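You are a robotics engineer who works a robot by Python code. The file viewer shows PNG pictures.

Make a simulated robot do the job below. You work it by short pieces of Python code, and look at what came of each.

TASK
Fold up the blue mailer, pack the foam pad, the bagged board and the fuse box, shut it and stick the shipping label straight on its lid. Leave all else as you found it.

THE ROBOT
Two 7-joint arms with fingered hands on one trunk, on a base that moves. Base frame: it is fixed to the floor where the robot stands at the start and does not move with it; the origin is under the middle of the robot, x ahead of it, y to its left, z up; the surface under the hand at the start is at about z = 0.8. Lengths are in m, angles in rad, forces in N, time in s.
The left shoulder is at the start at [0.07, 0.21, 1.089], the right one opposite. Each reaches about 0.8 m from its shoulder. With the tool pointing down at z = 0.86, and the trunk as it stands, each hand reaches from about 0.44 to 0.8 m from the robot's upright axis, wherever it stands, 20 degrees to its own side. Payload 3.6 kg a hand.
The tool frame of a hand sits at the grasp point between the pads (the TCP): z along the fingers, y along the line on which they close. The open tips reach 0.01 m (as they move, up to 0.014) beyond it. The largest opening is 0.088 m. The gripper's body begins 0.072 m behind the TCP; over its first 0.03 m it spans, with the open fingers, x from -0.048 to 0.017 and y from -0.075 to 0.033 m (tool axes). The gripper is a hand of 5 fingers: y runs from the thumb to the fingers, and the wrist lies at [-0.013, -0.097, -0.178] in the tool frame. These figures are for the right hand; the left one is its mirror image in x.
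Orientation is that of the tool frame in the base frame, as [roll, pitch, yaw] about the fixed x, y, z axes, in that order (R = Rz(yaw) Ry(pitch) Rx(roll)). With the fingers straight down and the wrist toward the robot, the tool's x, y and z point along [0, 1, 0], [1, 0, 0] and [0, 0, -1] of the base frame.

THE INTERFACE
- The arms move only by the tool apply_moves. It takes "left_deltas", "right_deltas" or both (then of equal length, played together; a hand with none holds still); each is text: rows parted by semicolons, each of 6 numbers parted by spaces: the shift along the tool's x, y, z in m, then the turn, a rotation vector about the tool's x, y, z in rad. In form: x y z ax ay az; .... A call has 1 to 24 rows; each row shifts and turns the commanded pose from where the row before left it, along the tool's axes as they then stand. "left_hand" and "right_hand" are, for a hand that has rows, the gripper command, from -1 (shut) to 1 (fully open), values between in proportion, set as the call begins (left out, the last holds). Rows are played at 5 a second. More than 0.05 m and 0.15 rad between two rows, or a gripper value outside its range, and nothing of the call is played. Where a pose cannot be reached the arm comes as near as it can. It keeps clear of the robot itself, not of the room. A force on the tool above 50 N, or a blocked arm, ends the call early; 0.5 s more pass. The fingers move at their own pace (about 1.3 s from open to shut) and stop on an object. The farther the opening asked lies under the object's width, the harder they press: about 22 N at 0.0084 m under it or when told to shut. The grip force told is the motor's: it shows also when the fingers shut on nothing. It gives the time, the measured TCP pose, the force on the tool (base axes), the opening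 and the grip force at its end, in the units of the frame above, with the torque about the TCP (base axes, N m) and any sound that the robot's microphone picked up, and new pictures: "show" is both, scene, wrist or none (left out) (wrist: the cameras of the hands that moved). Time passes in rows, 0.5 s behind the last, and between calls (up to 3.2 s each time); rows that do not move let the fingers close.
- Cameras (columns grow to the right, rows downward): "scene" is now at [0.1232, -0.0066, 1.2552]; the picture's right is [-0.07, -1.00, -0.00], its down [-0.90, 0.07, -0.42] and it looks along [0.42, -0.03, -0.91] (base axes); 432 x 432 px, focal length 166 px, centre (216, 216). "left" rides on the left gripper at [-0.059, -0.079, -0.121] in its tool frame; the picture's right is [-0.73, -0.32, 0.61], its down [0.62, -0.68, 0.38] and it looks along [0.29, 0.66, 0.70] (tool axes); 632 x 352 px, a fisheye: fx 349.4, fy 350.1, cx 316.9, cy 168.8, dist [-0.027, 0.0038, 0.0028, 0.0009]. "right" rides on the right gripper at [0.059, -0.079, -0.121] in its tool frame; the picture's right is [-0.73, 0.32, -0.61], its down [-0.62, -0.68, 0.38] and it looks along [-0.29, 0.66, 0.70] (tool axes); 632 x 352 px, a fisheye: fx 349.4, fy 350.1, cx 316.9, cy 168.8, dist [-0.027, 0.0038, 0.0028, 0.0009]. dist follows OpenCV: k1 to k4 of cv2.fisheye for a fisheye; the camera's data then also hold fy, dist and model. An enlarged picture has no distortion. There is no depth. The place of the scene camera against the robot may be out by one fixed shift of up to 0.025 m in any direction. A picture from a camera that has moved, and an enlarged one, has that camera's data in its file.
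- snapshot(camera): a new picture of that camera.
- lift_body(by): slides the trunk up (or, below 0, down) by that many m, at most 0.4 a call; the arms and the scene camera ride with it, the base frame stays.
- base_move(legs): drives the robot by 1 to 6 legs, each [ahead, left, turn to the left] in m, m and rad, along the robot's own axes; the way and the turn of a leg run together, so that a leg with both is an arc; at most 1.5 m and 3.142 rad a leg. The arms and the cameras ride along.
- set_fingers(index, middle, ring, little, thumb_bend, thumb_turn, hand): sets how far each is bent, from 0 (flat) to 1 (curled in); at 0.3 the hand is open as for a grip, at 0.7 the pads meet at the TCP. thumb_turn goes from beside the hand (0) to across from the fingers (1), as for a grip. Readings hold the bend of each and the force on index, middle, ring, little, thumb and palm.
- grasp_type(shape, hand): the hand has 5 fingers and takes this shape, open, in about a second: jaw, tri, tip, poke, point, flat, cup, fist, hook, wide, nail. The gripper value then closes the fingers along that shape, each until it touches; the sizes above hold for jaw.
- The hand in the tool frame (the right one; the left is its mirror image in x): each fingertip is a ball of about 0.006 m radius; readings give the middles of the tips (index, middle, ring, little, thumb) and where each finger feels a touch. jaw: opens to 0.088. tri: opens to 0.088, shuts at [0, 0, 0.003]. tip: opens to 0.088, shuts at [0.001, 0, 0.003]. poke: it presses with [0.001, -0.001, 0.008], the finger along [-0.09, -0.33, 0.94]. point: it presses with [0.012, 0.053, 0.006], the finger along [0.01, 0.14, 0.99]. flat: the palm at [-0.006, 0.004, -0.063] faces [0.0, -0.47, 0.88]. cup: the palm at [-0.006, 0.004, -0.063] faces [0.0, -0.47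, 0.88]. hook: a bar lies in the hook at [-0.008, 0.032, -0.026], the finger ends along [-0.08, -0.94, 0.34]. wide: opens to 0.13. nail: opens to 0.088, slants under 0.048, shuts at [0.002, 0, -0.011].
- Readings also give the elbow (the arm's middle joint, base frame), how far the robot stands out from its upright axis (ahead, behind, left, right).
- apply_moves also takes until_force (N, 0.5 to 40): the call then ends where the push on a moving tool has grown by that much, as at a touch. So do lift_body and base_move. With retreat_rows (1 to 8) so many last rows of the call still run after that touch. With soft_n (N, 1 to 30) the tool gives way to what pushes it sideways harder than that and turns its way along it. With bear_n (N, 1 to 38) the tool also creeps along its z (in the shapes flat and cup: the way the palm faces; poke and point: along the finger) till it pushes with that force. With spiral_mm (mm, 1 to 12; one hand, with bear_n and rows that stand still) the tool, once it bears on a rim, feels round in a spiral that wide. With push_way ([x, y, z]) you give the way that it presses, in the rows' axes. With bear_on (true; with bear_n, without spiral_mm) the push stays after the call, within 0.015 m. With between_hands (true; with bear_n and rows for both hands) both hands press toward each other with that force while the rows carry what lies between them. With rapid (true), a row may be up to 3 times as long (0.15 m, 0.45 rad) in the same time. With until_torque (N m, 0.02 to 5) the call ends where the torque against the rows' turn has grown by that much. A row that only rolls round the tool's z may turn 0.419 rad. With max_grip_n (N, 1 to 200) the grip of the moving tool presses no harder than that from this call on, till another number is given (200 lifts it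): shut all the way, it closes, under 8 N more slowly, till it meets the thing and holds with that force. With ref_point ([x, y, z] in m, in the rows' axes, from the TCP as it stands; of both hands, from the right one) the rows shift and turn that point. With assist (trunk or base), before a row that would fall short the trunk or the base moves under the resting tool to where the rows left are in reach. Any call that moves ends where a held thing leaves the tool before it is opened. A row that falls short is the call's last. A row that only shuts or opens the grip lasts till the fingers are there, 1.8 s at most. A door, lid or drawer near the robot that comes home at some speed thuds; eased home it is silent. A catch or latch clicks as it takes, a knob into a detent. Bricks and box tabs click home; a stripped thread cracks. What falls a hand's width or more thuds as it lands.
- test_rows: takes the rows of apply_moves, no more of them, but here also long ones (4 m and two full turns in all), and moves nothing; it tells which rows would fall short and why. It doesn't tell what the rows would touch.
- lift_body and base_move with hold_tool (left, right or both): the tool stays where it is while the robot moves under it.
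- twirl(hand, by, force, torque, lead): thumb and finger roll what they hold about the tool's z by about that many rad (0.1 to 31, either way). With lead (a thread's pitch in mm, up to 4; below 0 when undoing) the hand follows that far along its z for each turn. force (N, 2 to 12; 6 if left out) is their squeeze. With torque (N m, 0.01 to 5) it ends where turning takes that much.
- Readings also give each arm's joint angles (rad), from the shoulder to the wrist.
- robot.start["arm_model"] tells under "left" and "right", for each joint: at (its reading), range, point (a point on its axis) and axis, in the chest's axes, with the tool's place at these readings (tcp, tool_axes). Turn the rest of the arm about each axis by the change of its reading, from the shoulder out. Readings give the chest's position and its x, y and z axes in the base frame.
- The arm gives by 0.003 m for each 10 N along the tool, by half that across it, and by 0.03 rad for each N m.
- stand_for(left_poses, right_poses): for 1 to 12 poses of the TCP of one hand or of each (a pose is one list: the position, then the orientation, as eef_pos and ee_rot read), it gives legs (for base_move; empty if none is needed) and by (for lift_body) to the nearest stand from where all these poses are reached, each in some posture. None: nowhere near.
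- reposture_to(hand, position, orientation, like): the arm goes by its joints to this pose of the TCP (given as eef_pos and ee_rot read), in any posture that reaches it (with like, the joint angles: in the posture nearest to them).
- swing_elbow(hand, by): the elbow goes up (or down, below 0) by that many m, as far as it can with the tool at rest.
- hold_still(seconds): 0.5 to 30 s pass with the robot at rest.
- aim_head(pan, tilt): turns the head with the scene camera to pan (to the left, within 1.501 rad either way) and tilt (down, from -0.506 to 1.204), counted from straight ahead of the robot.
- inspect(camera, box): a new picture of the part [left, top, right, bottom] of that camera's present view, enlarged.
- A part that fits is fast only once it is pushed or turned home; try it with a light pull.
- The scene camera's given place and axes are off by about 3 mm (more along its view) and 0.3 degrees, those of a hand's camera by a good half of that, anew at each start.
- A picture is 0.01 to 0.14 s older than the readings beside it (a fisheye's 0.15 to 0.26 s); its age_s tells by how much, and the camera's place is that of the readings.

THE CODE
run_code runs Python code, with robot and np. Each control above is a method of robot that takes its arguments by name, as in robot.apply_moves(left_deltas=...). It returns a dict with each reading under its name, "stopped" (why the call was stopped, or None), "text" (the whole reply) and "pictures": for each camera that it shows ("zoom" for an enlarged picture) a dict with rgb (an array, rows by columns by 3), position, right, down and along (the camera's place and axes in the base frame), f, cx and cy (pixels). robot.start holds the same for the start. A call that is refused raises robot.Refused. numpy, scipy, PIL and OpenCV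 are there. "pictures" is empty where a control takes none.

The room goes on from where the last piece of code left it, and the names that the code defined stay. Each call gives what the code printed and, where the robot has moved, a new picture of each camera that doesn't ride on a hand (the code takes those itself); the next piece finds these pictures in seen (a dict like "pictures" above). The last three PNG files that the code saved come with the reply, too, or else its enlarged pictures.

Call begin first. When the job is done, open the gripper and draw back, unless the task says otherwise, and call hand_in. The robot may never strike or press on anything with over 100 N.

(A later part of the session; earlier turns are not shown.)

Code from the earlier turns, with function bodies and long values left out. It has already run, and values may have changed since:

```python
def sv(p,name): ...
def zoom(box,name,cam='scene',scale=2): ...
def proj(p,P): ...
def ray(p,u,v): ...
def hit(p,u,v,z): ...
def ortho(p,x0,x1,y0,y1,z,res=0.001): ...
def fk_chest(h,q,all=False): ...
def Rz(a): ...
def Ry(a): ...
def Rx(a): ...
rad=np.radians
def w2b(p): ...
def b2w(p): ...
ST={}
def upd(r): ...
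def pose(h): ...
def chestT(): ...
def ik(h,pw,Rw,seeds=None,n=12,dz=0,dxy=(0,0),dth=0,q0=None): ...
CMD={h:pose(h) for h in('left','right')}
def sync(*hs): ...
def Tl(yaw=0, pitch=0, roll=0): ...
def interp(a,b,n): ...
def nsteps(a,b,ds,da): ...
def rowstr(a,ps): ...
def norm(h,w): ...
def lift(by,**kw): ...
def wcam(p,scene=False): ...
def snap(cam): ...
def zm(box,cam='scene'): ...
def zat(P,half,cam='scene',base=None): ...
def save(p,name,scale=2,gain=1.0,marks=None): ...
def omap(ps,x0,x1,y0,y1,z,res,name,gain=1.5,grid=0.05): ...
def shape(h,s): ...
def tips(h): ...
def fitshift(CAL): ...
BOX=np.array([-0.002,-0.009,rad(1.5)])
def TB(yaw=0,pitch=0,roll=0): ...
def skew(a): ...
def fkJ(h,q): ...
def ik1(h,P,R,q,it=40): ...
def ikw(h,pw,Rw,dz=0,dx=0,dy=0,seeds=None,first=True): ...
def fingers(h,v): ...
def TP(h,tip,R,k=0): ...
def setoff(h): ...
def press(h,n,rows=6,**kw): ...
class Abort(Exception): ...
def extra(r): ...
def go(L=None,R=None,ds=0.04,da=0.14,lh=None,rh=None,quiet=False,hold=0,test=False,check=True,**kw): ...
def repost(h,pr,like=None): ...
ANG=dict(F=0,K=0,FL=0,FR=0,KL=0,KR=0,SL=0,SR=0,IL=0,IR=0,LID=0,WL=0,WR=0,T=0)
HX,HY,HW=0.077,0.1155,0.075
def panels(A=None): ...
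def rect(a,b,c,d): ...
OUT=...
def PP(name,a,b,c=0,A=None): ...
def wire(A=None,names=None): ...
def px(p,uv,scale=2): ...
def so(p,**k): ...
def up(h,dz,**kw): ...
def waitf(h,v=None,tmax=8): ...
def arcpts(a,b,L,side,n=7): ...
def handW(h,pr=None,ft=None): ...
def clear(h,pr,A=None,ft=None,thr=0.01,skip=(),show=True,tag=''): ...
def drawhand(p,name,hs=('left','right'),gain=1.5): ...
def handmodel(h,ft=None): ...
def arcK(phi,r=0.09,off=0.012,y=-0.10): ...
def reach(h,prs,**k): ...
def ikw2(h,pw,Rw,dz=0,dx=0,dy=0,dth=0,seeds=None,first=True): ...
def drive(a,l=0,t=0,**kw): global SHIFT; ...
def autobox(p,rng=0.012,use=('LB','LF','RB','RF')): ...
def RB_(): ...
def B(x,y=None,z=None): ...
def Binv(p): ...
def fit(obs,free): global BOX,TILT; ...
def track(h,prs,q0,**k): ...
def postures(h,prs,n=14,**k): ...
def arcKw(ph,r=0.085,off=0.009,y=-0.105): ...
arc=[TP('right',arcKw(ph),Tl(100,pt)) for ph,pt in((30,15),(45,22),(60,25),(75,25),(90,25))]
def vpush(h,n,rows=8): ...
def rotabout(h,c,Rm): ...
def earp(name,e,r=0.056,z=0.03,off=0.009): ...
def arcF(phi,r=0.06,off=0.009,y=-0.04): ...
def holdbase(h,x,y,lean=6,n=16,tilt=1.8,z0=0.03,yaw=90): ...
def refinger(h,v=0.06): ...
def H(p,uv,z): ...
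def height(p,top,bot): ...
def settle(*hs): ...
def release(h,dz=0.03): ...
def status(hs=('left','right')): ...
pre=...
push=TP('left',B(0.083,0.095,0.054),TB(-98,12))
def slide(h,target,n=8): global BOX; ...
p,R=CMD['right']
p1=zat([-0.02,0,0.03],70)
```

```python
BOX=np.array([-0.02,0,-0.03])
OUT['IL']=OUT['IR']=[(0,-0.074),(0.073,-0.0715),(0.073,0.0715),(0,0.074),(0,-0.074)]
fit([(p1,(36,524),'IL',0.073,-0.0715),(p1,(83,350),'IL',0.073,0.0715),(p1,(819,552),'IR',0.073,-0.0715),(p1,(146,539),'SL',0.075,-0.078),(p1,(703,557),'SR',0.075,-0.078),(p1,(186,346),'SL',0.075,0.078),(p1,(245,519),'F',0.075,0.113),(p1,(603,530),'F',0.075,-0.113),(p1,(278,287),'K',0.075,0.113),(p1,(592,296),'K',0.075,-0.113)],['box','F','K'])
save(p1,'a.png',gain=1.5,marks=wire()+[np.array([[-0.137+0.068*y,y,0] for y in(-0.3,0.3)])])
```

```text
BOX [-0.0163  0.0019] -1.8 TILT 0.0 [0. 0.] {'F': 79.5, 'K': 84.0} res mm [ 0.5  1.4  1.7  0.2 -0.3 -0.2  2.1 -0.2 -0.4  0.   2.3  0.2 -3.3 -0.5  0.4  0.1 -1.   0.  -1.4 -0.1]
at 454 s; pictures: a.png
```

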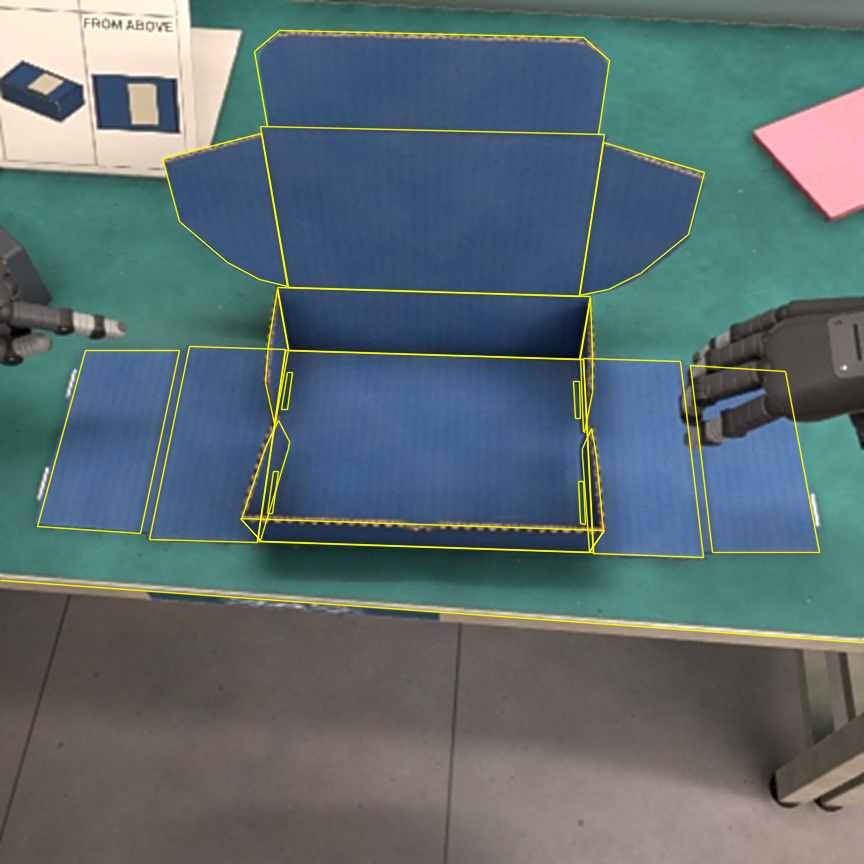

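```python
go(R=CMD['right'],rh=1,hold=3,quiet=True)
Rp=Tl(90-2-2.3,0)
go(R=[(B(-0.03,-0.06,0.13),Rp),(B(-0.03,0.0,0.11),Rp),(B(-0.045,0.0,0.018),Rp)],ds=0.03,hold=1)
Rp=Tl(90-3.9-2.3,0)
go(R=([-0.088-0.0655,0.006,0.018],Rp),ds=0.006,hold=2)
go(R=[([-0.135,0.004,0.018],Rp),([-0.11,0.003,0.03],Rp),([-0.11,0.003,0.12],Rp),([-0.11,-0.15,0.15],Rp)],ds=0.025,quiet=True); settle()
BOX=np.array([-0.088,0.002,rad(-3.9)])
p1=zat([-0.08,0,0.03],80); save(p1,'a.png',gain=1.5,marks=wire())
```

```text
R p [-0.0633  0.0071  0.0202] err [-2.1  3.8  2.2] 0.2deg F [0.7 0.6 0.3] w 0.086 ff [0.0, 0.0, 0.0, 0.0, 0.0, 0.0] q [ 1.22  0.36 -2.15  1.46  1.62 -0.25 -0.5 ] el [-0.14 -0.3   0.39]
R p [-0.1565  0.0061  0.0197] err [-3.   0.1  1.7] 0.1deg F [ 0.2 -0.1 -0.3] w 0.086 ff [0.1, 0.1, 0.1, 0.0, 0.1, 0.0] q [ 0.94  0.54 -1.89  1.79  0.76 -0.49  0.11] el [-0.19 -0.35  0.34]
at 466 s; pictures: scene, a.png
```

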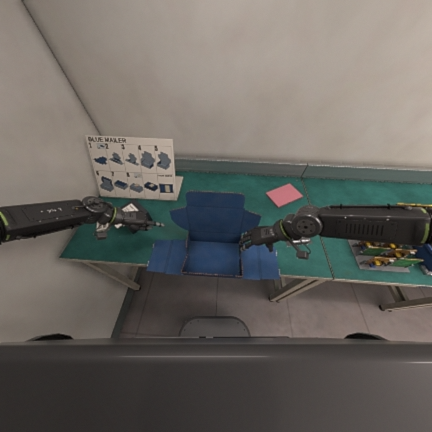

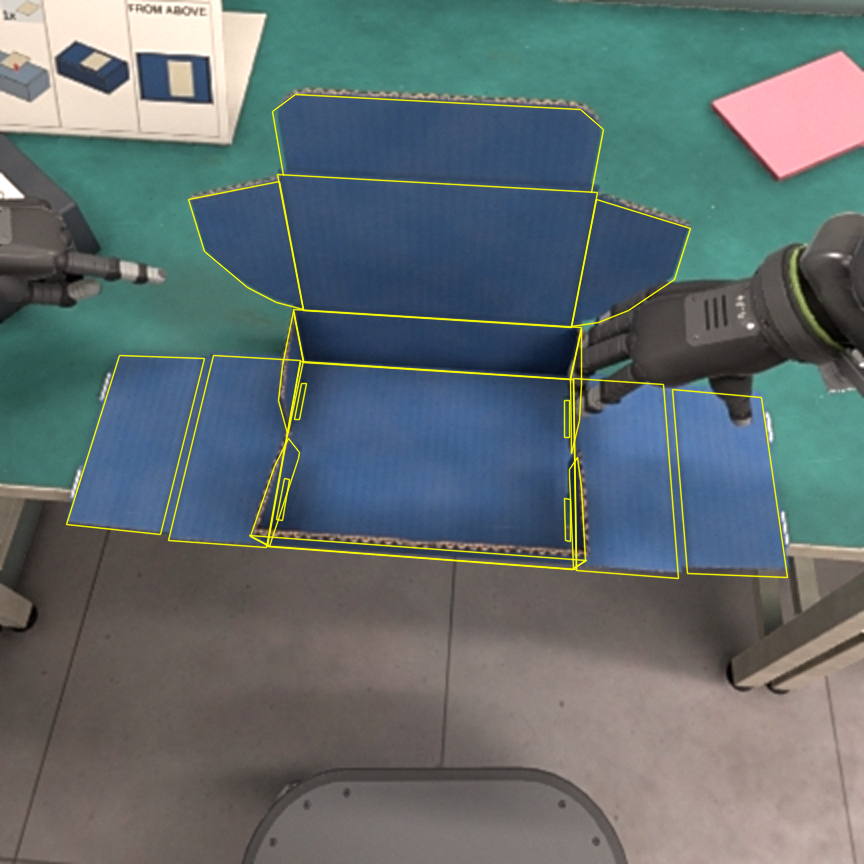

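```python
fit([(p1,(67,523),'IL',0.073,-0.0715),(p1,(119,355),'IL',0.073,0.0715),(p1,(788,571),'IR',0.073,-0.0715),(p1,(678,573),'SR',0.075,-0.078),(p1,(168,538),'SL',0.075,-0.078),(p1,(254,533),'F',0.075,0.113),(p1,(586,552),'F',0.075,-0.113)],['box','F'])
go(R=[(B(-0.015,-0.035,0.12),TB(85,0))],quiet=True)
holdbase('right',-0.005,-0.035,tilt=1.0,n=14,lean=8,yaw=85)
RL=TB(-20,0)
go(L=[TP('left',B(-0.11,0.2,0.15),TB(-50,0)),TP('left',B(-0.125,0.07,0.065),RL)])
refinger('left'); sync('left')
go(L=TP('left',arcF(89.5,y=0.07),RL),ds=0.005,hold=3); go(L=TP('left',B(-0.125,0.07,0.065),RL),quiet=True)
def sidep(s,S,I,r=0.05,x=-0.055,off=0.009): return PP('I'+s,r,x,-off,{'S'+s:S,'I'+s:I})
RL=TB(-8,0)
pre=[TP('left',B(-0.12,0.245,0.04),RL),TP('left',B(-0.10,0.245,-0.016),RL),TP('left',B(-0.060,0.245,-0.016),RL)]
SI=[(5,6),(12,14),(20,20),(32,21),(45,22),(58,23),(70,24),(80,25),(90,26),(90,45),(90,62),(90,80),(90,95)]
arc=[TP('left',B(-0.060,0.245,0.012),RL)]+[TP('left',sidep('L',S,I,x=-0.056 if S<15 else -0.052),RL) for S,I in SI[1:]]
for w,(S,I) in list(zip(arc,SI))[2::2]: clear('left',w,{'SL':S,'IL':I,'F':88},tag=(S,I),thr=0.006)
go(L=pre+arc,test=True)
```

```text
BOX [-0.0856  0.0015] -3.5 TILT 0.0 [0. 0.] {'F': 80.4} res mm [ 0.5  0.3  0.  -0.  -0.6 -0.3  0.7 -0.3  1.   0.7 -2.3 -1.4  0.8  1. ]
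  >> stopped in row 4 (right hand): the force on the tool changed by as much as was asked; the commanded pose now lies on the row's line, as far along as the tool got
R p [-0.0925 -0.0344  0.0107] err [0. 0. 0.] 0.0deg F [-1.  -2.2 16.1] w 0.0881 ff [0.0, 9.3, 0.0, 0.1, 6.9, 0.1] q [ 0.98  0.6  -1.9   1.68  0.73 -0.35  0.04] el [-0.19 -0.36  0.35]
TEST left hand would fall short: row 11 (row 11: the arm would meet the robot's body; short by 0.01 m and 0.035 rad; another posture of the arm reaches the last pose; with assist the robot looks for a place from which the rows are in reach)
Traceback (most recent call last):
  File "code74", line 6, in <module>
    go(L=[TP('left',B(-0.11,0.2,0.15),TB(-50,0)),TP('left',B(-0.125,0.07,0.065),RL)])
    ~~^^^^^^^^^^^^^^^^^^^^^^^^^^^^^^^^^^^^^^^^^^^^^^^^^^^^^^^^^^^^^^^^^^^^^^^^^^^^^^^
  File "code20", line 21, in go
    if 'short' in txt: print('TEST',txt); raise Abort('would fall short')
                                          ^^^^^^^^^^^^^^^^^^^^^^^^^^^^^^^
Abort: would fall short
at 473 s; pictures: scene
```

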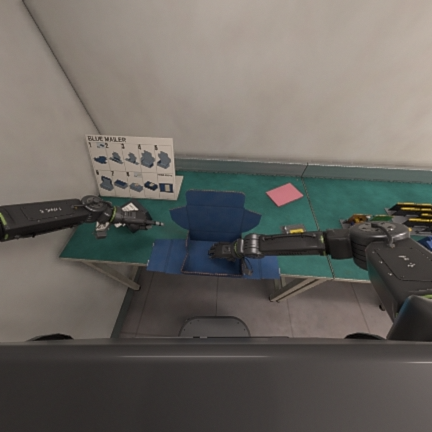

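```python
release('right',0.015)
go(L=TP('left',B(-0.05,0.21,0.16),TB(-60,0)))
drive(-0.07,hold_tool='both')
holdbase('right',-0.005,-0.035,tilt=1.0,n=14,lean=8,yaw=85,z0=0.024)
RL=TB(-25,0)
go(L=[TP('left',B(-0.13,0.15,0.13),TB(-40,0)),TP('left',B(-0.125,0.07,0.065),RL)])
refinger('left'); sync('left')
p1=zat(B(0,0.05,0.03),65); save(p1,'a.png',gain=1.5,marks=wire())
def sidep(s,S,I,r=0.05,x=-0.055,off=0.009): return PP('I'+s,r,x,-off,{'S'+s:S,'I'+s:I})
RL=TB(-8,0)
pre=[TP('left',B(-0.12,0.245,0.04),RL),TP('left',B(-0.10,0.245,-0.016),RL),TP('left',B(-0.060,0.245,-0.016),RL)]
SI=[(5,6),(12,14),(20,20),(32,21),(45,22),(58,23),(70,24),(80,25),(90,26),(90,45),(90,62),(90,80),(90,95)]
arc=[TP('left',B(-0.060,0.245,0.012),RL)]+[TP('left',sidep('L',S,I,x=-0.056 if S<15 else -0.052),RL) for S,I in SI[1:]]
for w,(S,I) in list(zip(arc,SI))[2::2]: clear('left',w,{'SL':S,'IL':I,'F':88},tag=(S,I),thr=0.006)
go(L=pre+arc,test=True)
```

```text
L p [-0.146   0.2875  0.1442] err [ 2.2 -0.6  0.4] 0.1deg F [ 0.9 -0.7 -0.3] w 0.0324 ff [0.0, 0.0, 0.1, 0.0, 0.1, 0.0] q [ 1.67  1.53 -2.35  2.12 -1.4   0.46  2.29] el [-0.38  0.51  0.49]
robot [-0.5505 -0.0052  0.    ] 0.003
  >> stopped in row 3 (right hand): the force on the tool changed by as much as was asked; the commanded pose now lies on the row's line, as far along as the tool got
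R p [-0.0929 -0.0323  0.0087] err [0. 0. 0.] 0.0deg F [-2.  -1.1 13.4] w 0.0878 ff [0.3, 4.3, 0.1, 0.0, 8.8, 0.0] q [ 1.22  0.42 -2.19  1.42  1.32 -0.11 -0.28] el [-0.21 -0.31  0.4 ]
TEST left hand would fall short: row 7 (row 7: the arm would meet the robot's body; short by 0.007 m and 0.017 rad; another posture of the arm reaches the last pose; with assist the robot looks for a place from which the rows are in reach)
Traceback (most recent call last):
  File "code75", line 7, in <module>
    go(L=[TP('left',B(-0.13,0.15,0.13),TB(-40,0)),TP('left',B(-0.125,0.07,0.065),RL)])
    ~~^^^^^^^^^^^^^^^^^^^^^^^^^^^^^^^^^^^^^^^^^^^^^^^^^^^^^^^^^^^^^^^^^^^^^^^^^^^^^^^^
  File "code20", line 21, in go
    if 'short' in txt: print('TEST',txt); raise Abort('would fall short')
                                          ^^^^^^^^^^^^^^^^^^^^^^^^^^^^^^^
Abort: would fall short
at 483 s; pictures: scene
```

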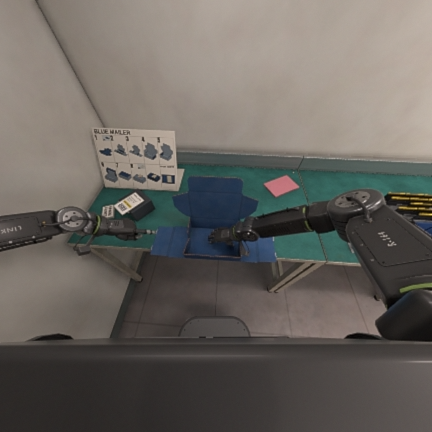

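```python
b=snap('scene'); print(hit(b,68,243,0),hit(b,100,185,0),hit(b,108,336,-0.8),hit(b,133,285,-0.8))
status()
r=upd(robot.swing_elbow(hand='left',by=-0.15)); extra(r); status(['left']); sync('left')
RL=TB(-25,0)
go(L=[TP('left',B(-0.13,0.15,0.13),TB(-40,0)),TP('left',B(-0.125,0.07,0.065),RL)],test=True)
go(L=[TP('left',B(-0.13,0.15,0.13),TB(-40,0)),TP('left',B(-0.125,0.10,0.065),RL)],test=True)
```

```text
[-0.0841  0.6619  0.    ] [0.2895 0.6684 0.    ] [-0.4322  0.772  -0.8   ] [-0.0818  0.6926 -0.8   ]
L p [-0.1459  0.2865  0.1433] err [-1.6 -0.2 -0.6] 0.1deg F [-0.7  0.1  0.7] w 0.0324 ff [0.0, 0.0, 0.0, 0.0, 0.0, 0.1] q [ 1.6   1.31 -2.25  1.89 -1.13  0.44  2.15] el [-0.38  0.5   0.49]
R p [-0.0929 -0.0323  0.0087] err [0. 0. 0.] 0.0deg F [-2.  -1.1 13.4] w 0.0878 ff [0.3, 4.3, 0.1, 0.0, 8.8, 0.0] q [ 1.22  0.42 -2.19  1.42  1.32 -0.11 -0.28] el [-0.21 -0.31  0.4 ]
L p [-0.1458  0.2866  0.1434] err [-1.5 -0.1 -0.5] 0.0deg F [-0.6 -0.4  0.7] w 0.0324 ff [0.0, 0.0, 0.0, 0.0, 0.0, 0.1] q [ 0.    1.05 -0.25  1.89 -1.68  1.05  2.3 ] el [-0.45  0.47  0.35]
TEST left hand would fall short: row 7 (row 7: the arm would meet the robot's body; short by 0.007 m and 0.017 rad; another posture of the arm reaches the last pose; with assist the robot looks for a place from which the rows are in reach)
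TEST every row is in reach
at 486 s; pictures: scene
```

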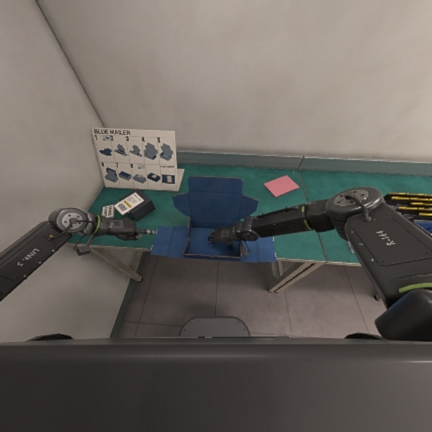

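```python
go(L=[TP('left',B(-0.13,0.15,0.13),TB(-40,0)),TP('left',B(-0.125,0.10,0.065),RL)])
refinger('left'); sync('left')
p1=zat(B(0,0.05,0.03),65); save(p1,'a.png',gain=1.5,marks=wire())
def sidep(s,S,I,r=0.05,x=-0.055,off=0.009): return PP('I'+s,r,x,-off,{'S'+s:S,'I'+s:I})
RL=TB(-8,0)
pre=[TP('left',B(-0.12,0.245,0.04),RL),TP('left',B(-0.10,0.245,-0.016),RL),TP('left',B(-0.060,0.245,-0.016),RL)]
SI=[(5,6),(12,14),(20,20),(32,21),(45,22),(58,23),(70,24),(80,25),(90,26),(90,45),(90,62),(90,80),(90,95)]
arc=[TP('left',B(-0.060,0.245,0.012),RL)]+[TP('left',sidep('L',S,I,x=-0.056 if S<15 else -0.052),RL) for S,I in SI[1:]]
for w,(S,I) in list(zip(arc,SI))[2::2]: clear('left',w,{'SL':S,'IL':I,'F':88},tag=(S,I),thr=0.006)
go(L=pre+arc,test=True)
```

```text
L p [-0.2626  0.1549  0.0454] err [ 4.9 -0.  -3.4] 0.3deg F [-0.4  0.5 -0.2] w 0.0324 ff [0.0, 0.0, 0.0, 0.1, 0.0, 0.1] q [-0.6   0.21 -0.1   2.22 -2.82  0.97  2.78] el [-0.63  0.27  0.24]
left tips [[-0.0093, 0.0786, -0.0169], [0.0079, -0.0057, -0.048], [0.0216, -0.0078, -0.0522], [0.0317, -0.0083, -0.0562], [-0.0113, 0.0301, -0.0284]] [0.03, 1.0, 1.0, 1.0, 1.0, 0.91]
(20, 20) l IL/index:-8 IL/indextip:1
(45, 22) l IL/index:-2 IL/indextip:1
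(70, 24) l IL/indextip:1 IL/index:3
(90, 26) l IL/indextip:1
(90, 62) l IL/indextip:1
(90, 95) l IL/indextip:1
TEST left hand would fall short: row 13, 14, 15, 16, 17, 18, 19 (row 13: joint 5, 7 at its end (1 is at the shoulder); short by 0.012 m and 0.017 rad; another posture of the arm reaches the last pose; with assist the robot looks for a place from which the rows are in reach)
at 493 s; pictures: scene, a.png
```

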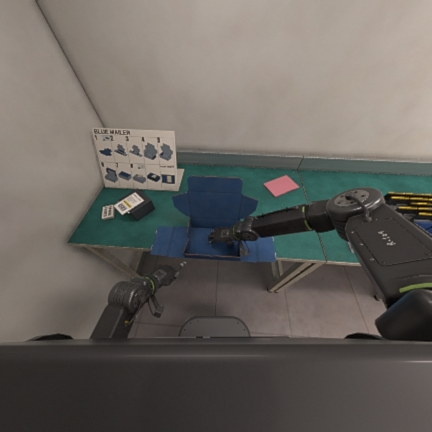

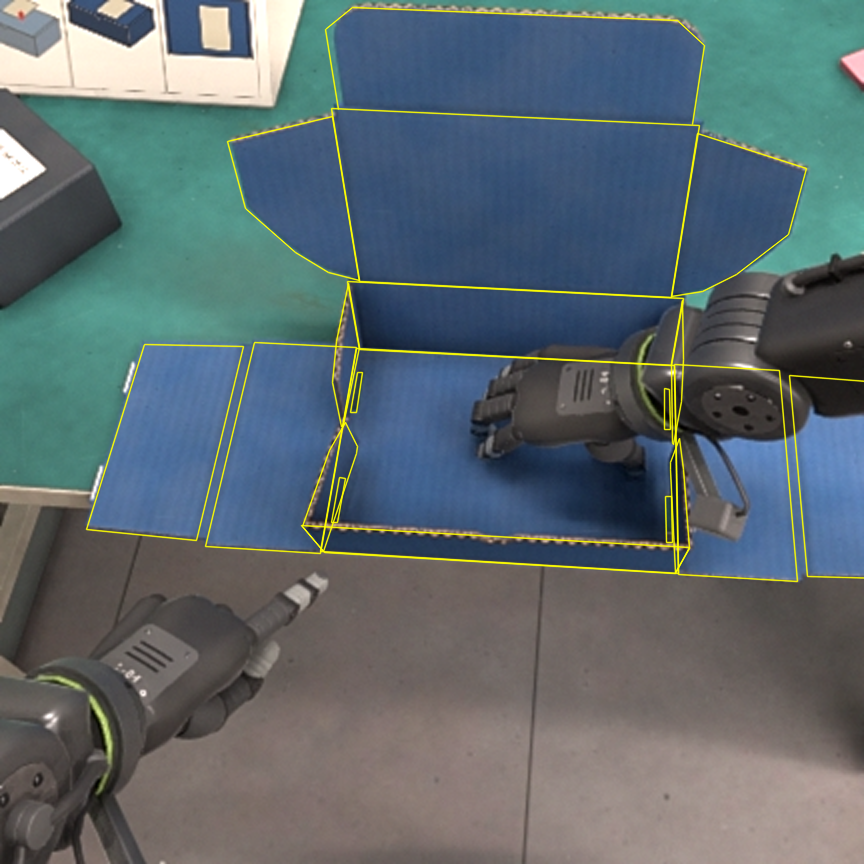

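```python
go(L=([-0.22,0.33,0.16],Tl(-35,10)))
repost('left',([-0.22,0.33,0.16],Tl(-35,10)),like=[0.7,0.9,-1.6,2.2,0.2,-0.9,1.0])
go(L=[TP('left',B(-0.125,0.10,0.065),TB(-25,0))],test=True)
go(L=pre+arc,test=True)
```

```text
L p [-0.2224  0.3292  0.1583] err [-2.4 -0.8 -1.7] 0.4deg F [-0.4  0.1  0. ] w 0.0342 ff [0.0, 0.0, 0.1, 0.0, 0.0, 0.0] q [-0.62  0.56  0.51  2.2  -1.9   1.09  2.42] el [-0.61  0.38  0.29]
L p [-0.2201  0.3289  0.1602] err [0. 0. 0.] 0.0deg F [-0.2  0.2 -0.5] w 0.0342 ff [0.1, 0.1, 0.0, 0.0, 0.1, 0.0] q [ 0.68  1.73 -1.54  2.19 -0.4  -0.02  1.52] el [-0.5   0.51  0.53]
TEST every row is in reach
TEST every row is in reach
at 501 s; pictures: scene
```

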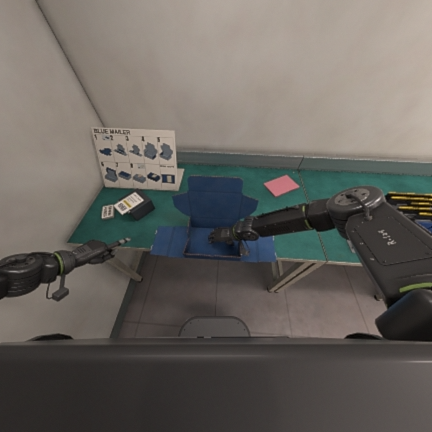

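```python
RLn=TB(-25,0)
go(L=[TP('left',B(-0.125,0.10,0.065),RLn)],hold=2,quiet=True); sync('left')
go(L=TP('left',arcF(90,y=0.10),RLn),ds=0.006,hold=3); print(Binv(tips('left')[0]))
go(L=TP('left',B(-0.125,0.10,0.065),RLn),quiet=True); ANG['F']=88
go(L=pre[:2],ds=0.025,hold=1,quiet=True); go(L=pre[2],ds=0.01,hold=1); print(Binv(tips('left')[0]))
go(L=arc[:5],ds=0.01,hold=3); print(Binv(tips('left')[0]))
p1=zat(B(0,0.1,0.03),60); save(p1,'a.png',gain=1.5,marks=wire({'SL':45,'IL':22}))
```

```text
L p [-0.2285  0.1515  0.0483] err [ 1.5 -0.7  3.2] 0.5deg F [-2.4  0.7 -1.1] w 0.0347 ff [1.9, 0.1, 0.0, 0.0, 0.1, 0.0] q [ 0.4   1.03 -1.39  2.16 -0.   -0.83  1.07] el [-0.41  0.46  0.35]
[-0.0837  0.1004  0.0651]
L p [-0.2036  0.2747 -0.0318] err [2.2 0.3 1.1] 0.5deg F [-0.6  0.6 -0.7] w 0.0354 ff [0.2, 0.0, 0.0, 0.1, 0.0, 0.0] q [ 0.28  1.1  -1.33  1.8  -0.23 -0.57  1.48] el [-0.43  0.47  0.35]
[-0.0557  0.2465 -0.0119]
L p [-0.1979  0.2302  0.0877] err [2.6 0.9 2.1] 0.5deg F [-0.1  0.3  0. ] w 0.0374 ff [0.8, 0.1, 0.0, 0.1, 0.1, 0.1] q [ 0.48  1.24 -1.36  2.24  0.06 -0.88  1.31] el [-0.42  0.49  0.4 ]
[-0.0455  0.2043  0.11  ]
at 517 s; pictures: scene, a.png
```

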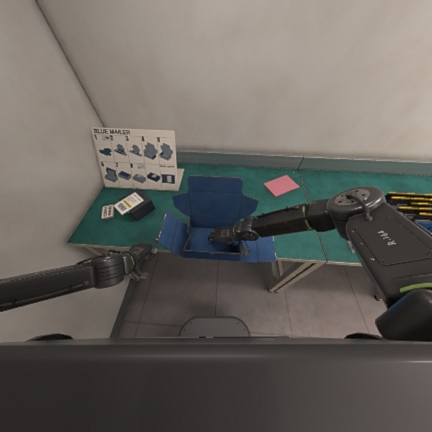

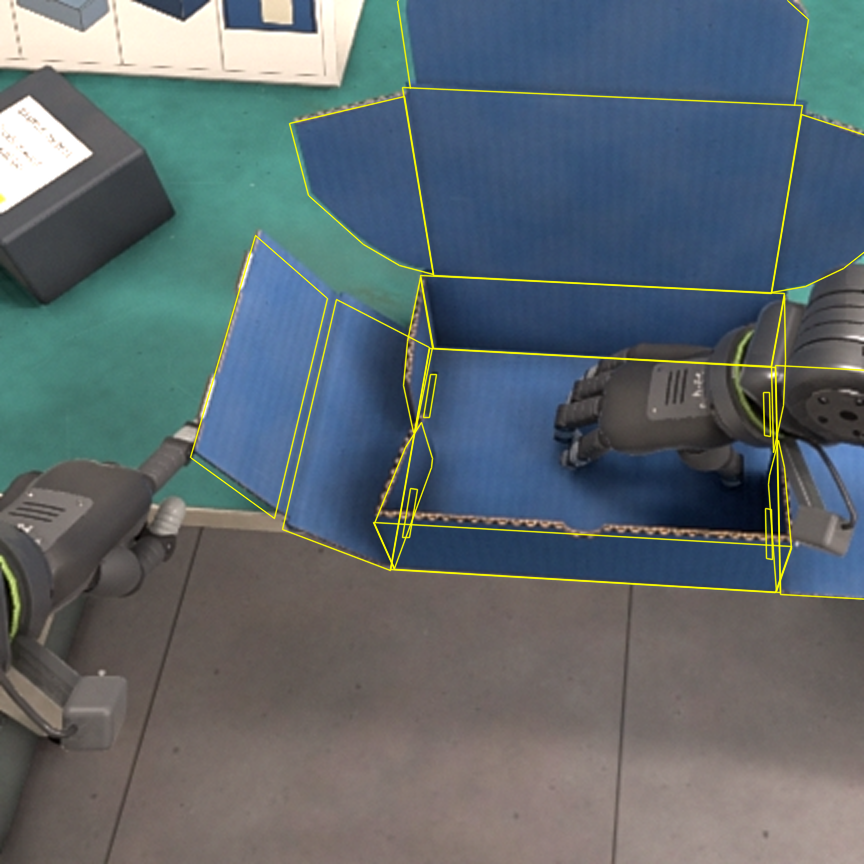

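```python
p1=zat(B(-0.03,0.11,0.04),28); save(p1,'a.png',gain=1.7)
p2=zat(B(-0.03,-0.13,0.04),32); save(p2,'b.png',gain=1.7)
save(snap('left'),'c.png',gain=1.4)
```

```text
at 520 s; pictures: a.png, b.png, c.png
```

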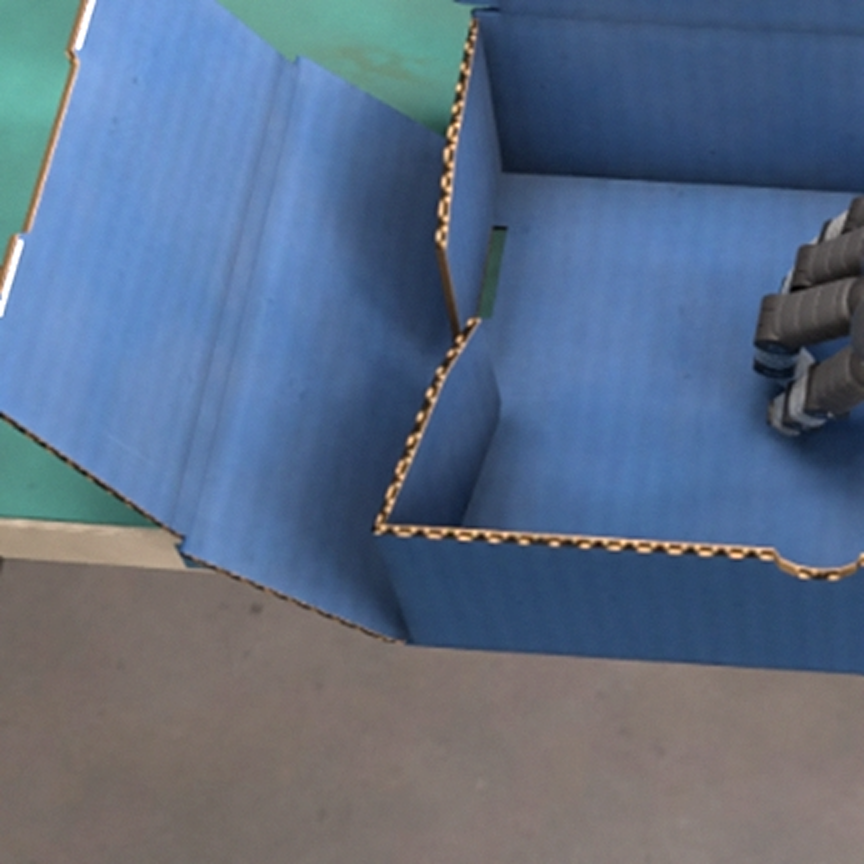

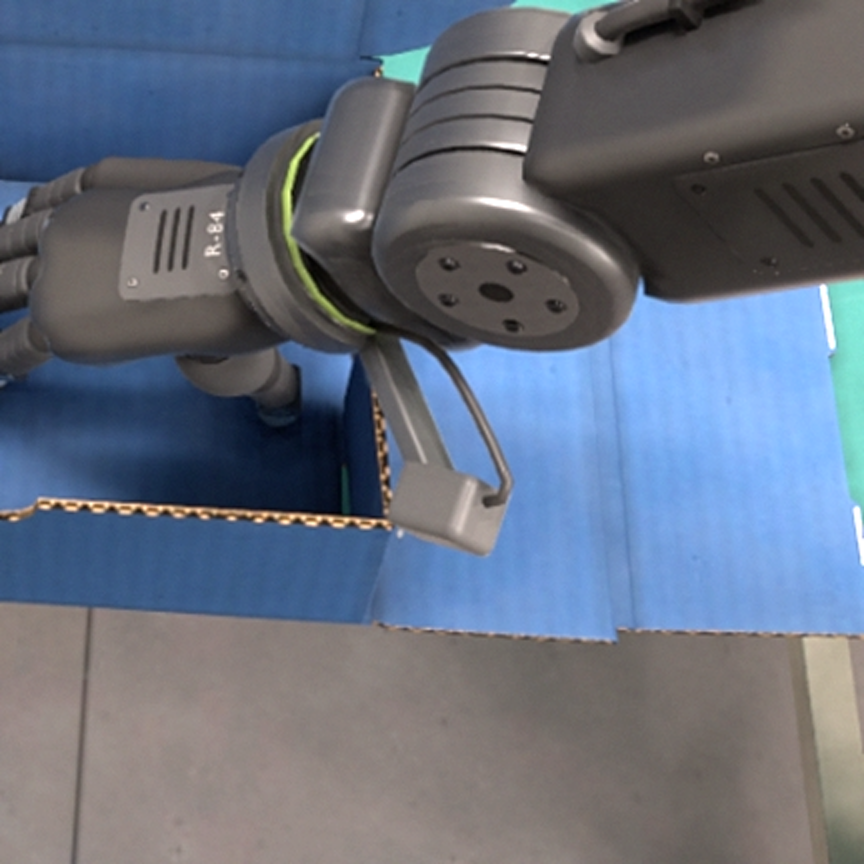

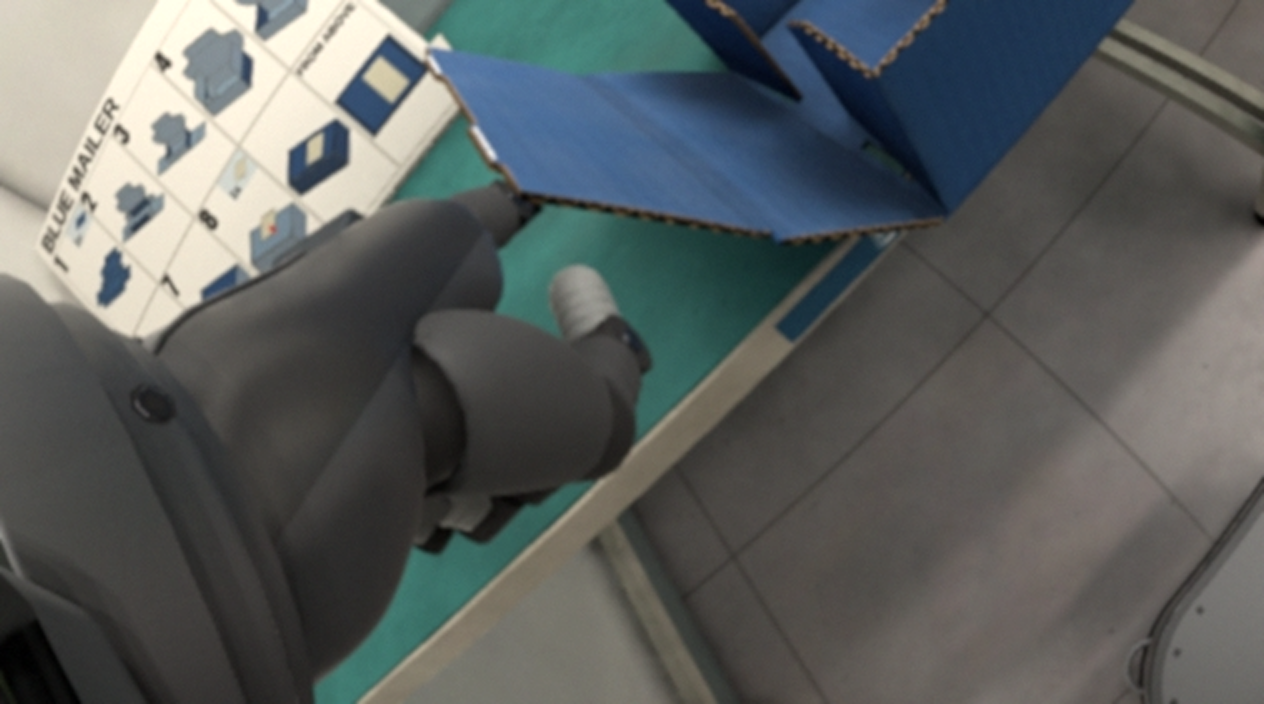

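```python
ANG.update(SL=48,IL=15)
fit([(p1,(379,528),'F',0.075,0.113),(p2,(391,525),'F',0.075,-0.113),(p2,(614,639),'SR',0.075,-0.078),(p2,(380,626),'SR',0.0,-0.078),(p1,(403,641),'SL',0,-0.078),(p1,(502,172),'base',0.076,0.112),(p1,(180,552),'SL',0.075,-0.078),(p1,(298,57),'SL',0.075,0.078),(p1,(74,52),'IL',0.073,0.026),(p1,(23,237),'IL',0.073,-0.026),(p1,(476,12),'K',0.075,0.113)],['box','F','K','SL','IL'])
o,u,v,n=panels()['IL']; d=Binv(tips('left')[0])-o; print(d@u,d@v,d@n)
```

```text
BOX [-0.0839 -0.0003] -3.8 TILT 0.0 [0. 0.] {'F': 90.2, 'K': 84.5, 'SL': 46.3, 'IL': 17.8} res mm [-1.1 -0.3  0.7  0.  -0.5  0.2 -2.7 -0.8  1.6  0.3  0.9 -0.4  0.3 -0.2  0.5  0.5  0.3  2.8  0.1 -1.2 -0.  -0. ]
0.05893015774106583 -0.04861020980352157 -0.009448068374012275
at 520 s; pictures: none, as the robot has not moved
```

```python
for grp in ([(58,20),(70,22),(80,24),(89,26)],[(90,45),(90,62)],[(90,78),(90,92)]):
    go(L=[TP('left',sidep('L',S,I,r=0.05,x=-0.052),RL) for S,I in grp],ds=0.01,hold=3); print(Binv(tips('left')[0]),ST['left_mean force'])
    if grp[-1]==(89,26):
        p1=zat(B(0,0.1,0.06),45); save(p1,'a.png',gain=1.6,marks=wire({'SL':89,'IL':26}))
p1=zat(B(0,0.1,0.06),45); save(p1,'b.png',gain=1.6,marks=wire({'SL':90,'IL':92}))
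save(snap('left'),'c.png',gain=1.4)
```

```text
L p [-0.2007  0.1286  0.1183] err [ 3.3 -1.6  3. ] 0.5deg F [-0.1  1.1 -0.1] w 0.044 ff [0.5, 0.0, 0.1, 0.0, 0.0, 0.1] q [ 0.51  0.94 -1.34  2.34  0.08 -1.28  1.26] el [-0.37  0.44  0.34]
[-0.0392  0.1138  0.1499] [-0.27, 0.21, 0.26]
L p [-0.2031  0.1005  0.0997] err [3.  0.7 3. ] 0.7deg F [-0.5  1.5  0.4] w 0.0502 ff [1.6, 0.0, 0.0, 0.0, 0.0, 0.0] q [ 0.48  0.82 -1.36  2.27  0.01 -1.32  1.27] el [-0.37  0.41  0.31]
[-0.0342  0.084   0.1435] [-0.86, 0.63, 1.09]
L p [-0.204   0.0883  0.0758] err [2.9 0.2 4.4] 0.8deg F [0.4 0.7 3.4] w 0.0515 ff [2.3, 0.0, 0.1, 0.0, 0.0, 0.0] q [ 0.47  0.77 -1.41  2.19 -0.04 -1.29  1.31] el [-0.37  0.4   0.3 ]
[-0.0331  0.0714  0.1221] [0.13, 0.38, 2.5]
at 531 s; pictures: scene, a.png, b.png, c.png
```

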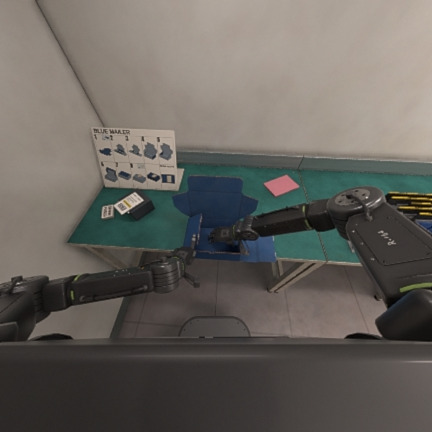

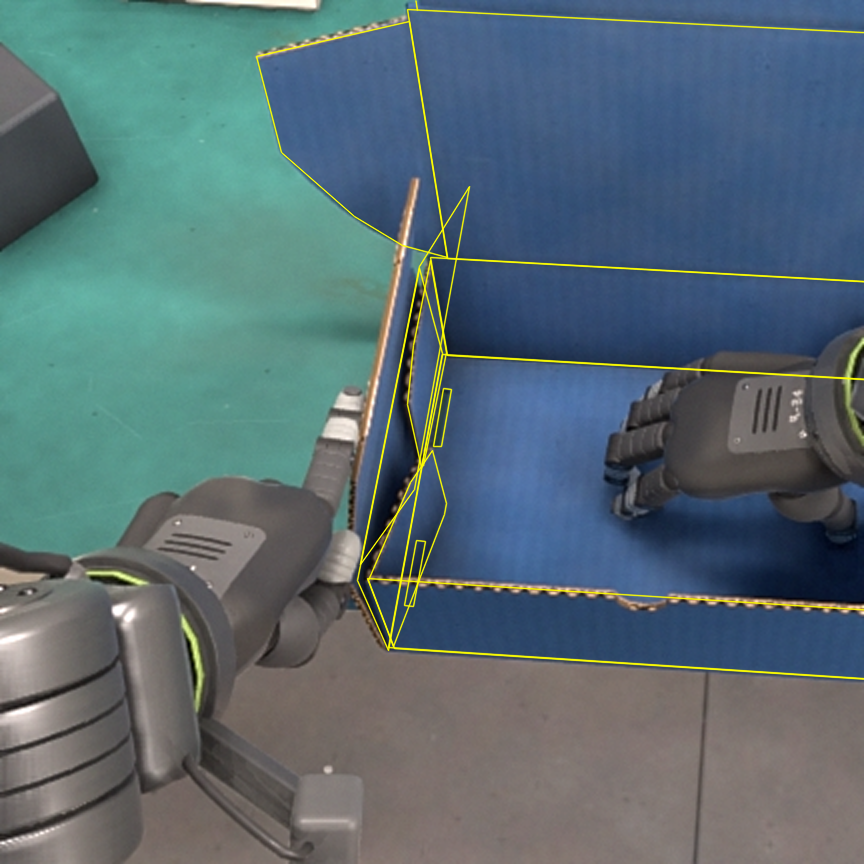

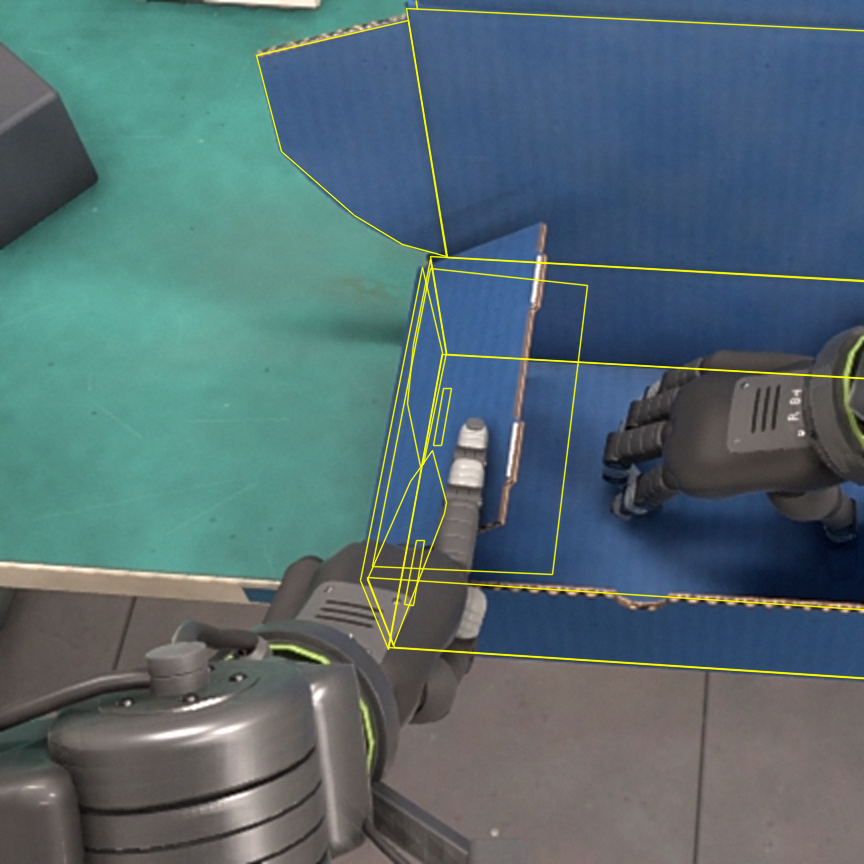

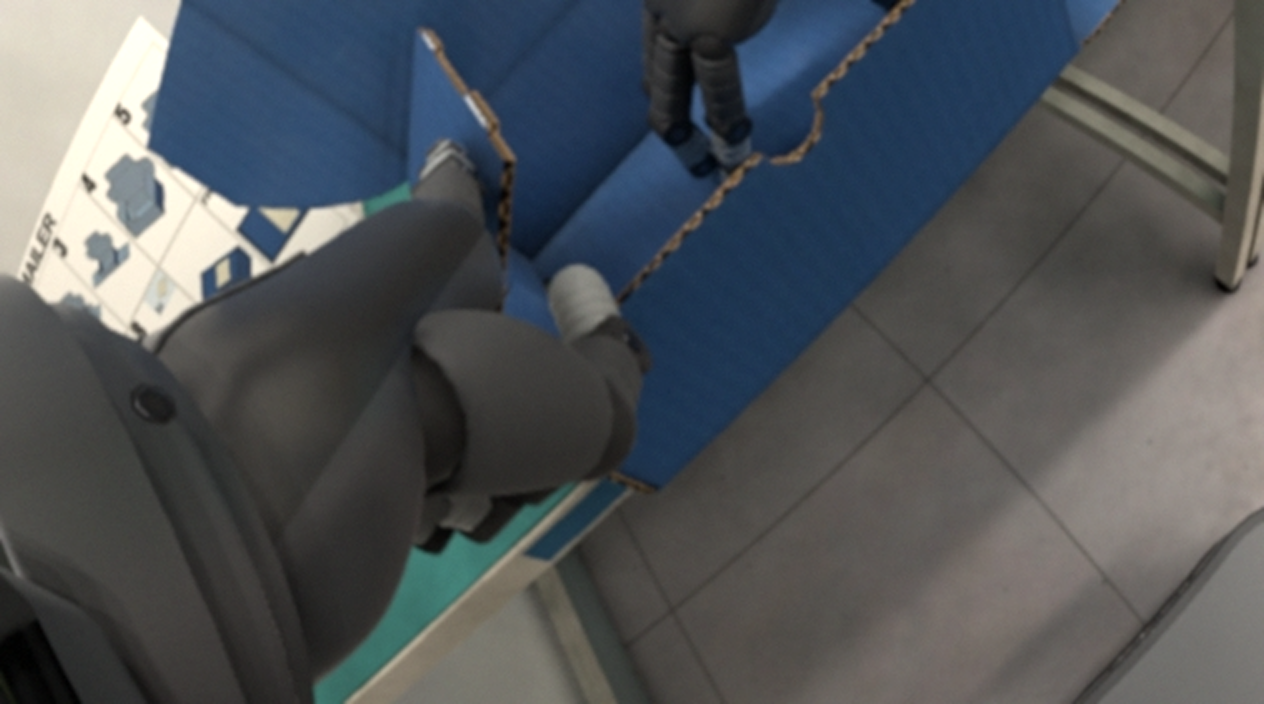

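```python
p,R=CMD['left']; go(L=[(p+[0,0.03,0.02],R),(p+[0,0.13,0.02],R),(p+[-0.02,0.2,0.04],R)],ds=0.02,quiet=True)
shape('left','jaw'); go(L=CMD['left'],lh=1,hold=4); sync('left'); setoff('left')
p1=zat(B(0,0.12,0.06),45); save(p1,'a.png',gain=1.6,marks=wire({'SL':55,'IL':10}))
FT={}
for v in(1,0.6,0.2,-0.2,-0.5,-0.75):
    go(L=CMD['left'],lh=v,hold=4,quiet=True,max_grip_n=200); FT[v]=np.array(ST['left_fingertips']); print(v,ST['left_grip_width'],ST['left_fingertips'])
go(L=CMD['left'],lh=1,hold=6,quiet=True)
```

```text
L p [-0.2253  0.2892  0.1157] err [1.6 1.2 4.3] 0.5deg F [ 0.8 -0.2 -0.1] w 0.0823 ff [0.0, 0.1, 0.0, 0.0, 0.1, 0.1] q [ 0.38  1.5  -1.3   2.32  0.04 -0.7   1.37] el [-0.46  0.51  0.47]
left tips [[-0.0049, 0.0486, 0.0031], [0.0092, 0.0495, 0.0029], [0.0234, 0.0497, -0.0002], [0.0363, 0.0485, -0.0161], [0.0, -0.0502, 0.0009]] [0.31, 0.3, 0.3, 0.3, 0.34, 0.97]
1 0.0823 [[-0.0049, 0.0486, 0.0031], [0.0092, 0.0495, 0.0029], [0.0234, 0.0497, -0.0002], [0.0363, 0.0485, -0.0161], [0.0, -0.0502, 0.0009]]
0.6 0.0709 [[-0.0051, 0.0404, 0.0034], [0.0087, 0.0413, 0.003], [0.0226, 0.0415, -0.0003], [0.0365, 0.0413, -0.0126], [-0.0003, -0.042, 0.0041]]
0.2 0.0538 [[-0.0052, 0.0327, 0.0047], [0.0089, 0.0319, 0.0029], [0.0223, 0.0327, 0.0006], [0.035, 0.0322, -0.0089], [0.0002, -0.0331, 0.0021]]
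-0.2 0.0351 [[-0.0057, 0.0245, 0.004], [0.0083, 0.0239, 0.0024], [0.0232, 0.0236, 0.0002], [0.0358, 0.0259, -0.0101], [-0.0003, -0.0243, 0.0015]]
-0.5 0.023 [[-0.0052, 0.0167, 0.0037], [0.009, 0.0165, 0.0021], [0.0231, 0.0175, 0.0004], [0.0361, 0.0187, -0.0101], [0.0005, -0.0171, 0.0029]]
-0.75 0.0096 [[-0.005, 0.0109, 0.0031], [0.0088, 0.0109, 0.0037], [0.0235, 0.0126, 0.0003], [0.0361, 0.0127, -0.0093], [0.0001, -0.0121, 0.0026]]
at 557 s; pictures: scene, a.png
```

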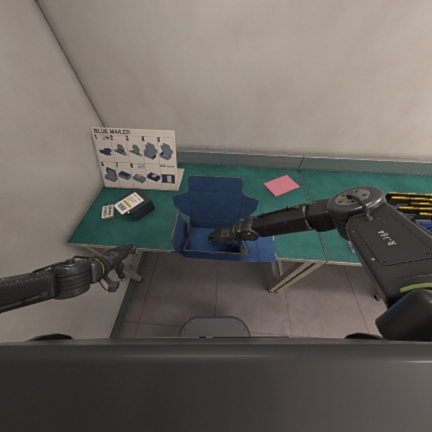

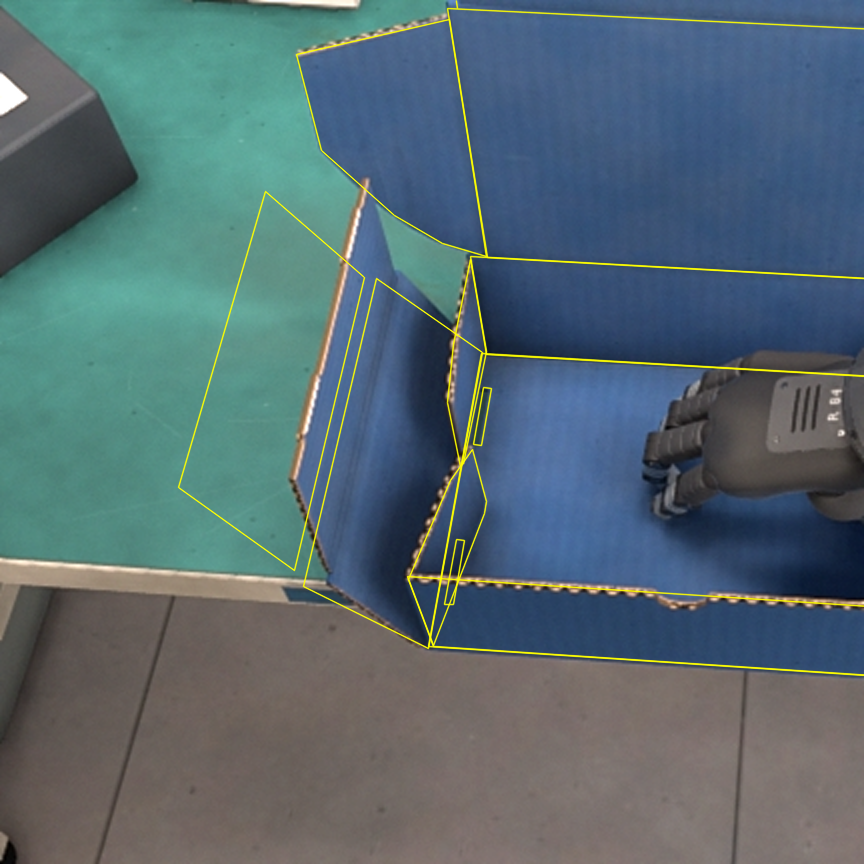

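```python
ANG.update(SL=63,IL=30,F=89)
release('right',0.015)
go(R=CMD['right'],rh=0.2,hold=3,quiet=True)
holdbase('right',-0.005,-0.057,tilt=1.0,n=14,lean=8,yaw=85,z0=0.024)
def jawpose(s,S,I,r=0.042,zt=0.036,pitch=None,x=-0.006,foff=0.0085):
    sg=1 if s=='L' else -1
    f=Binv(PP('I'+s,r,0,-foff,{'S'+s:S,'I'+s:I})); f=np.array([f[1]*sg,f[2]])
    t=np.array([HY+0.0012+0.008,zt])
    d=f-t; D=np.linalg.norm(d); pt=np.degrees(np.arctan2(d[1],-d[0]))
    if pitch is not None: pt=pitch[0]; D=pitch[1]
    u=np.array([-np.cos(rad(pt)),np.sin(rad(pt))]); zax=np.array([-np.sin(rad(pt)),-np.cos(rad(pt))])
    c=f-u*D/2-zax*0.003
    return (B(x,sg*c[0],c[1]),TB(-90*sg,pt)),float(np.clip((D-0.0565)/0.043,-1,1)),pt,D
def ftfor(v,h='left'):
    ks=sorted(FT); A=np.array([FT[k] for k in ks]); out=np.array([[np.interp(v,ks,A[:,i,j]) for j in range(3)] for i in range(5)])
    return out if h=='left' else out*[-1,1,1]
PLAN=[(63,30,(42,0.0995)),(75,45,(42,0.0995)),(85,60,(42,0.0995)),(90,75,(42,0.0995)),(90,90,(40,0.085)),(90,105,None),(90,120,None),(90,135,None),(90,150,None),(90,165,None),(90,178,None)]
for S,I,pt in PLAN:
    pr,v,pt_,D=jawpose('L',S,I,pitch=pt); clear('left',pr,{'SL':S,'IL':I},ft=ftfor(v),tag=(S,I,round(v,2),round(pt_)),thr=0.004)
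pr0=jawpose('L',63,30,pitch=(42,0.0995))[0]; pre=[(pr0[0]+[-0.03,0.08,0.06],TB(-70,30)),(pr0[0]+[0,0.025,0.0],pr0[1])]
for w in pre:
    n,P,r=handW('left',w); print([(n[i],P[i].round(3),r[i]) for i in range(len(n)) if P[i,1]+r[i]>0.295 and P[i,2]-r[i]<0.1])
go(L=pre+[jawpose('L',S,I,pitch=pt)[0] for S,I,pt in PLAN],test=True)
```

```text
>> stopped in row 3 (right hand): the force on the tool changed by as much as was asked; the commanded pose now lies on the row's line, as far along as the tool got
R p [-0.0948 -0.0562  0.0133] err [0. 0. 0.] 0.0deg F [-2.4  0.3 13.9] w 0.0536 ff [0.1, 0.0, 0.0, 0.1, 13.4, 0.1] q [ 1.31  0.42 -2.33  1.46  1.38 -0.03 -0.25] el [-0.21 -0.32  0.41]
(63, 30, 1.0, 42) l IL/middletip:1 IL/indextip:1 IL/ringtip:3
(75, 45, 1.0, 42) l IL/middletip:0 IL/indextip:1
(85, 60, 1.0, 42) l IL/indextip:0 IL/middletip:0
(90, 75, 1.0, 42) l IL/indextip:0 IL/middletip:0
(90, 90, 0.66, 40) l IL/indextip:0 IL/middletip:0
(90, 105, 0.34, 36) l IL/indextip:-1 IL/middletip:0 SL/thumbtip:0 IL/ringtip:2
(90, 120, 0.16, 28) l IL/indextip:0 IL/middletip:0 SL/thumbtip:0 IL/ringtip:2
(90, 135, -0.04, 20) l IL/indextip:0 IL/middletip:0 SL/thumbtip:0 IL/ringtip:1
(90, 150, -0.26, 13) l SL/thumbtip:0 IL/middletip:0 IL/indextip:0 IL/ringtip:1
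(90, 165, -0.49, 4) l SL/thumbtip:-1 IL/indextip:-1 IL/middletip:0 IL/ringtip:1 FL/indextip:2
(90, 178, -0.7, -3) l FL/indextip:-8 IL/middletip:-1 IL/indextip:-1 SL/thumbtip:-1 IL/ringtip:1 FL/index:1 IL/littletip:2 FL/middletip:3
[]
[('thumb', array([-0.077,  0.283,  0.103]), np.float64(0.013))]
TEST left hand would fall short: row 12 (row 12: joint 6 at its end (1 is at the shoulder); short by 0.011 m and 0.052 rad; another posture of the arm reaches the last pose; with assist the robot looks for a place from which the rows are in reach)
at 566 s; pictures: scene
```

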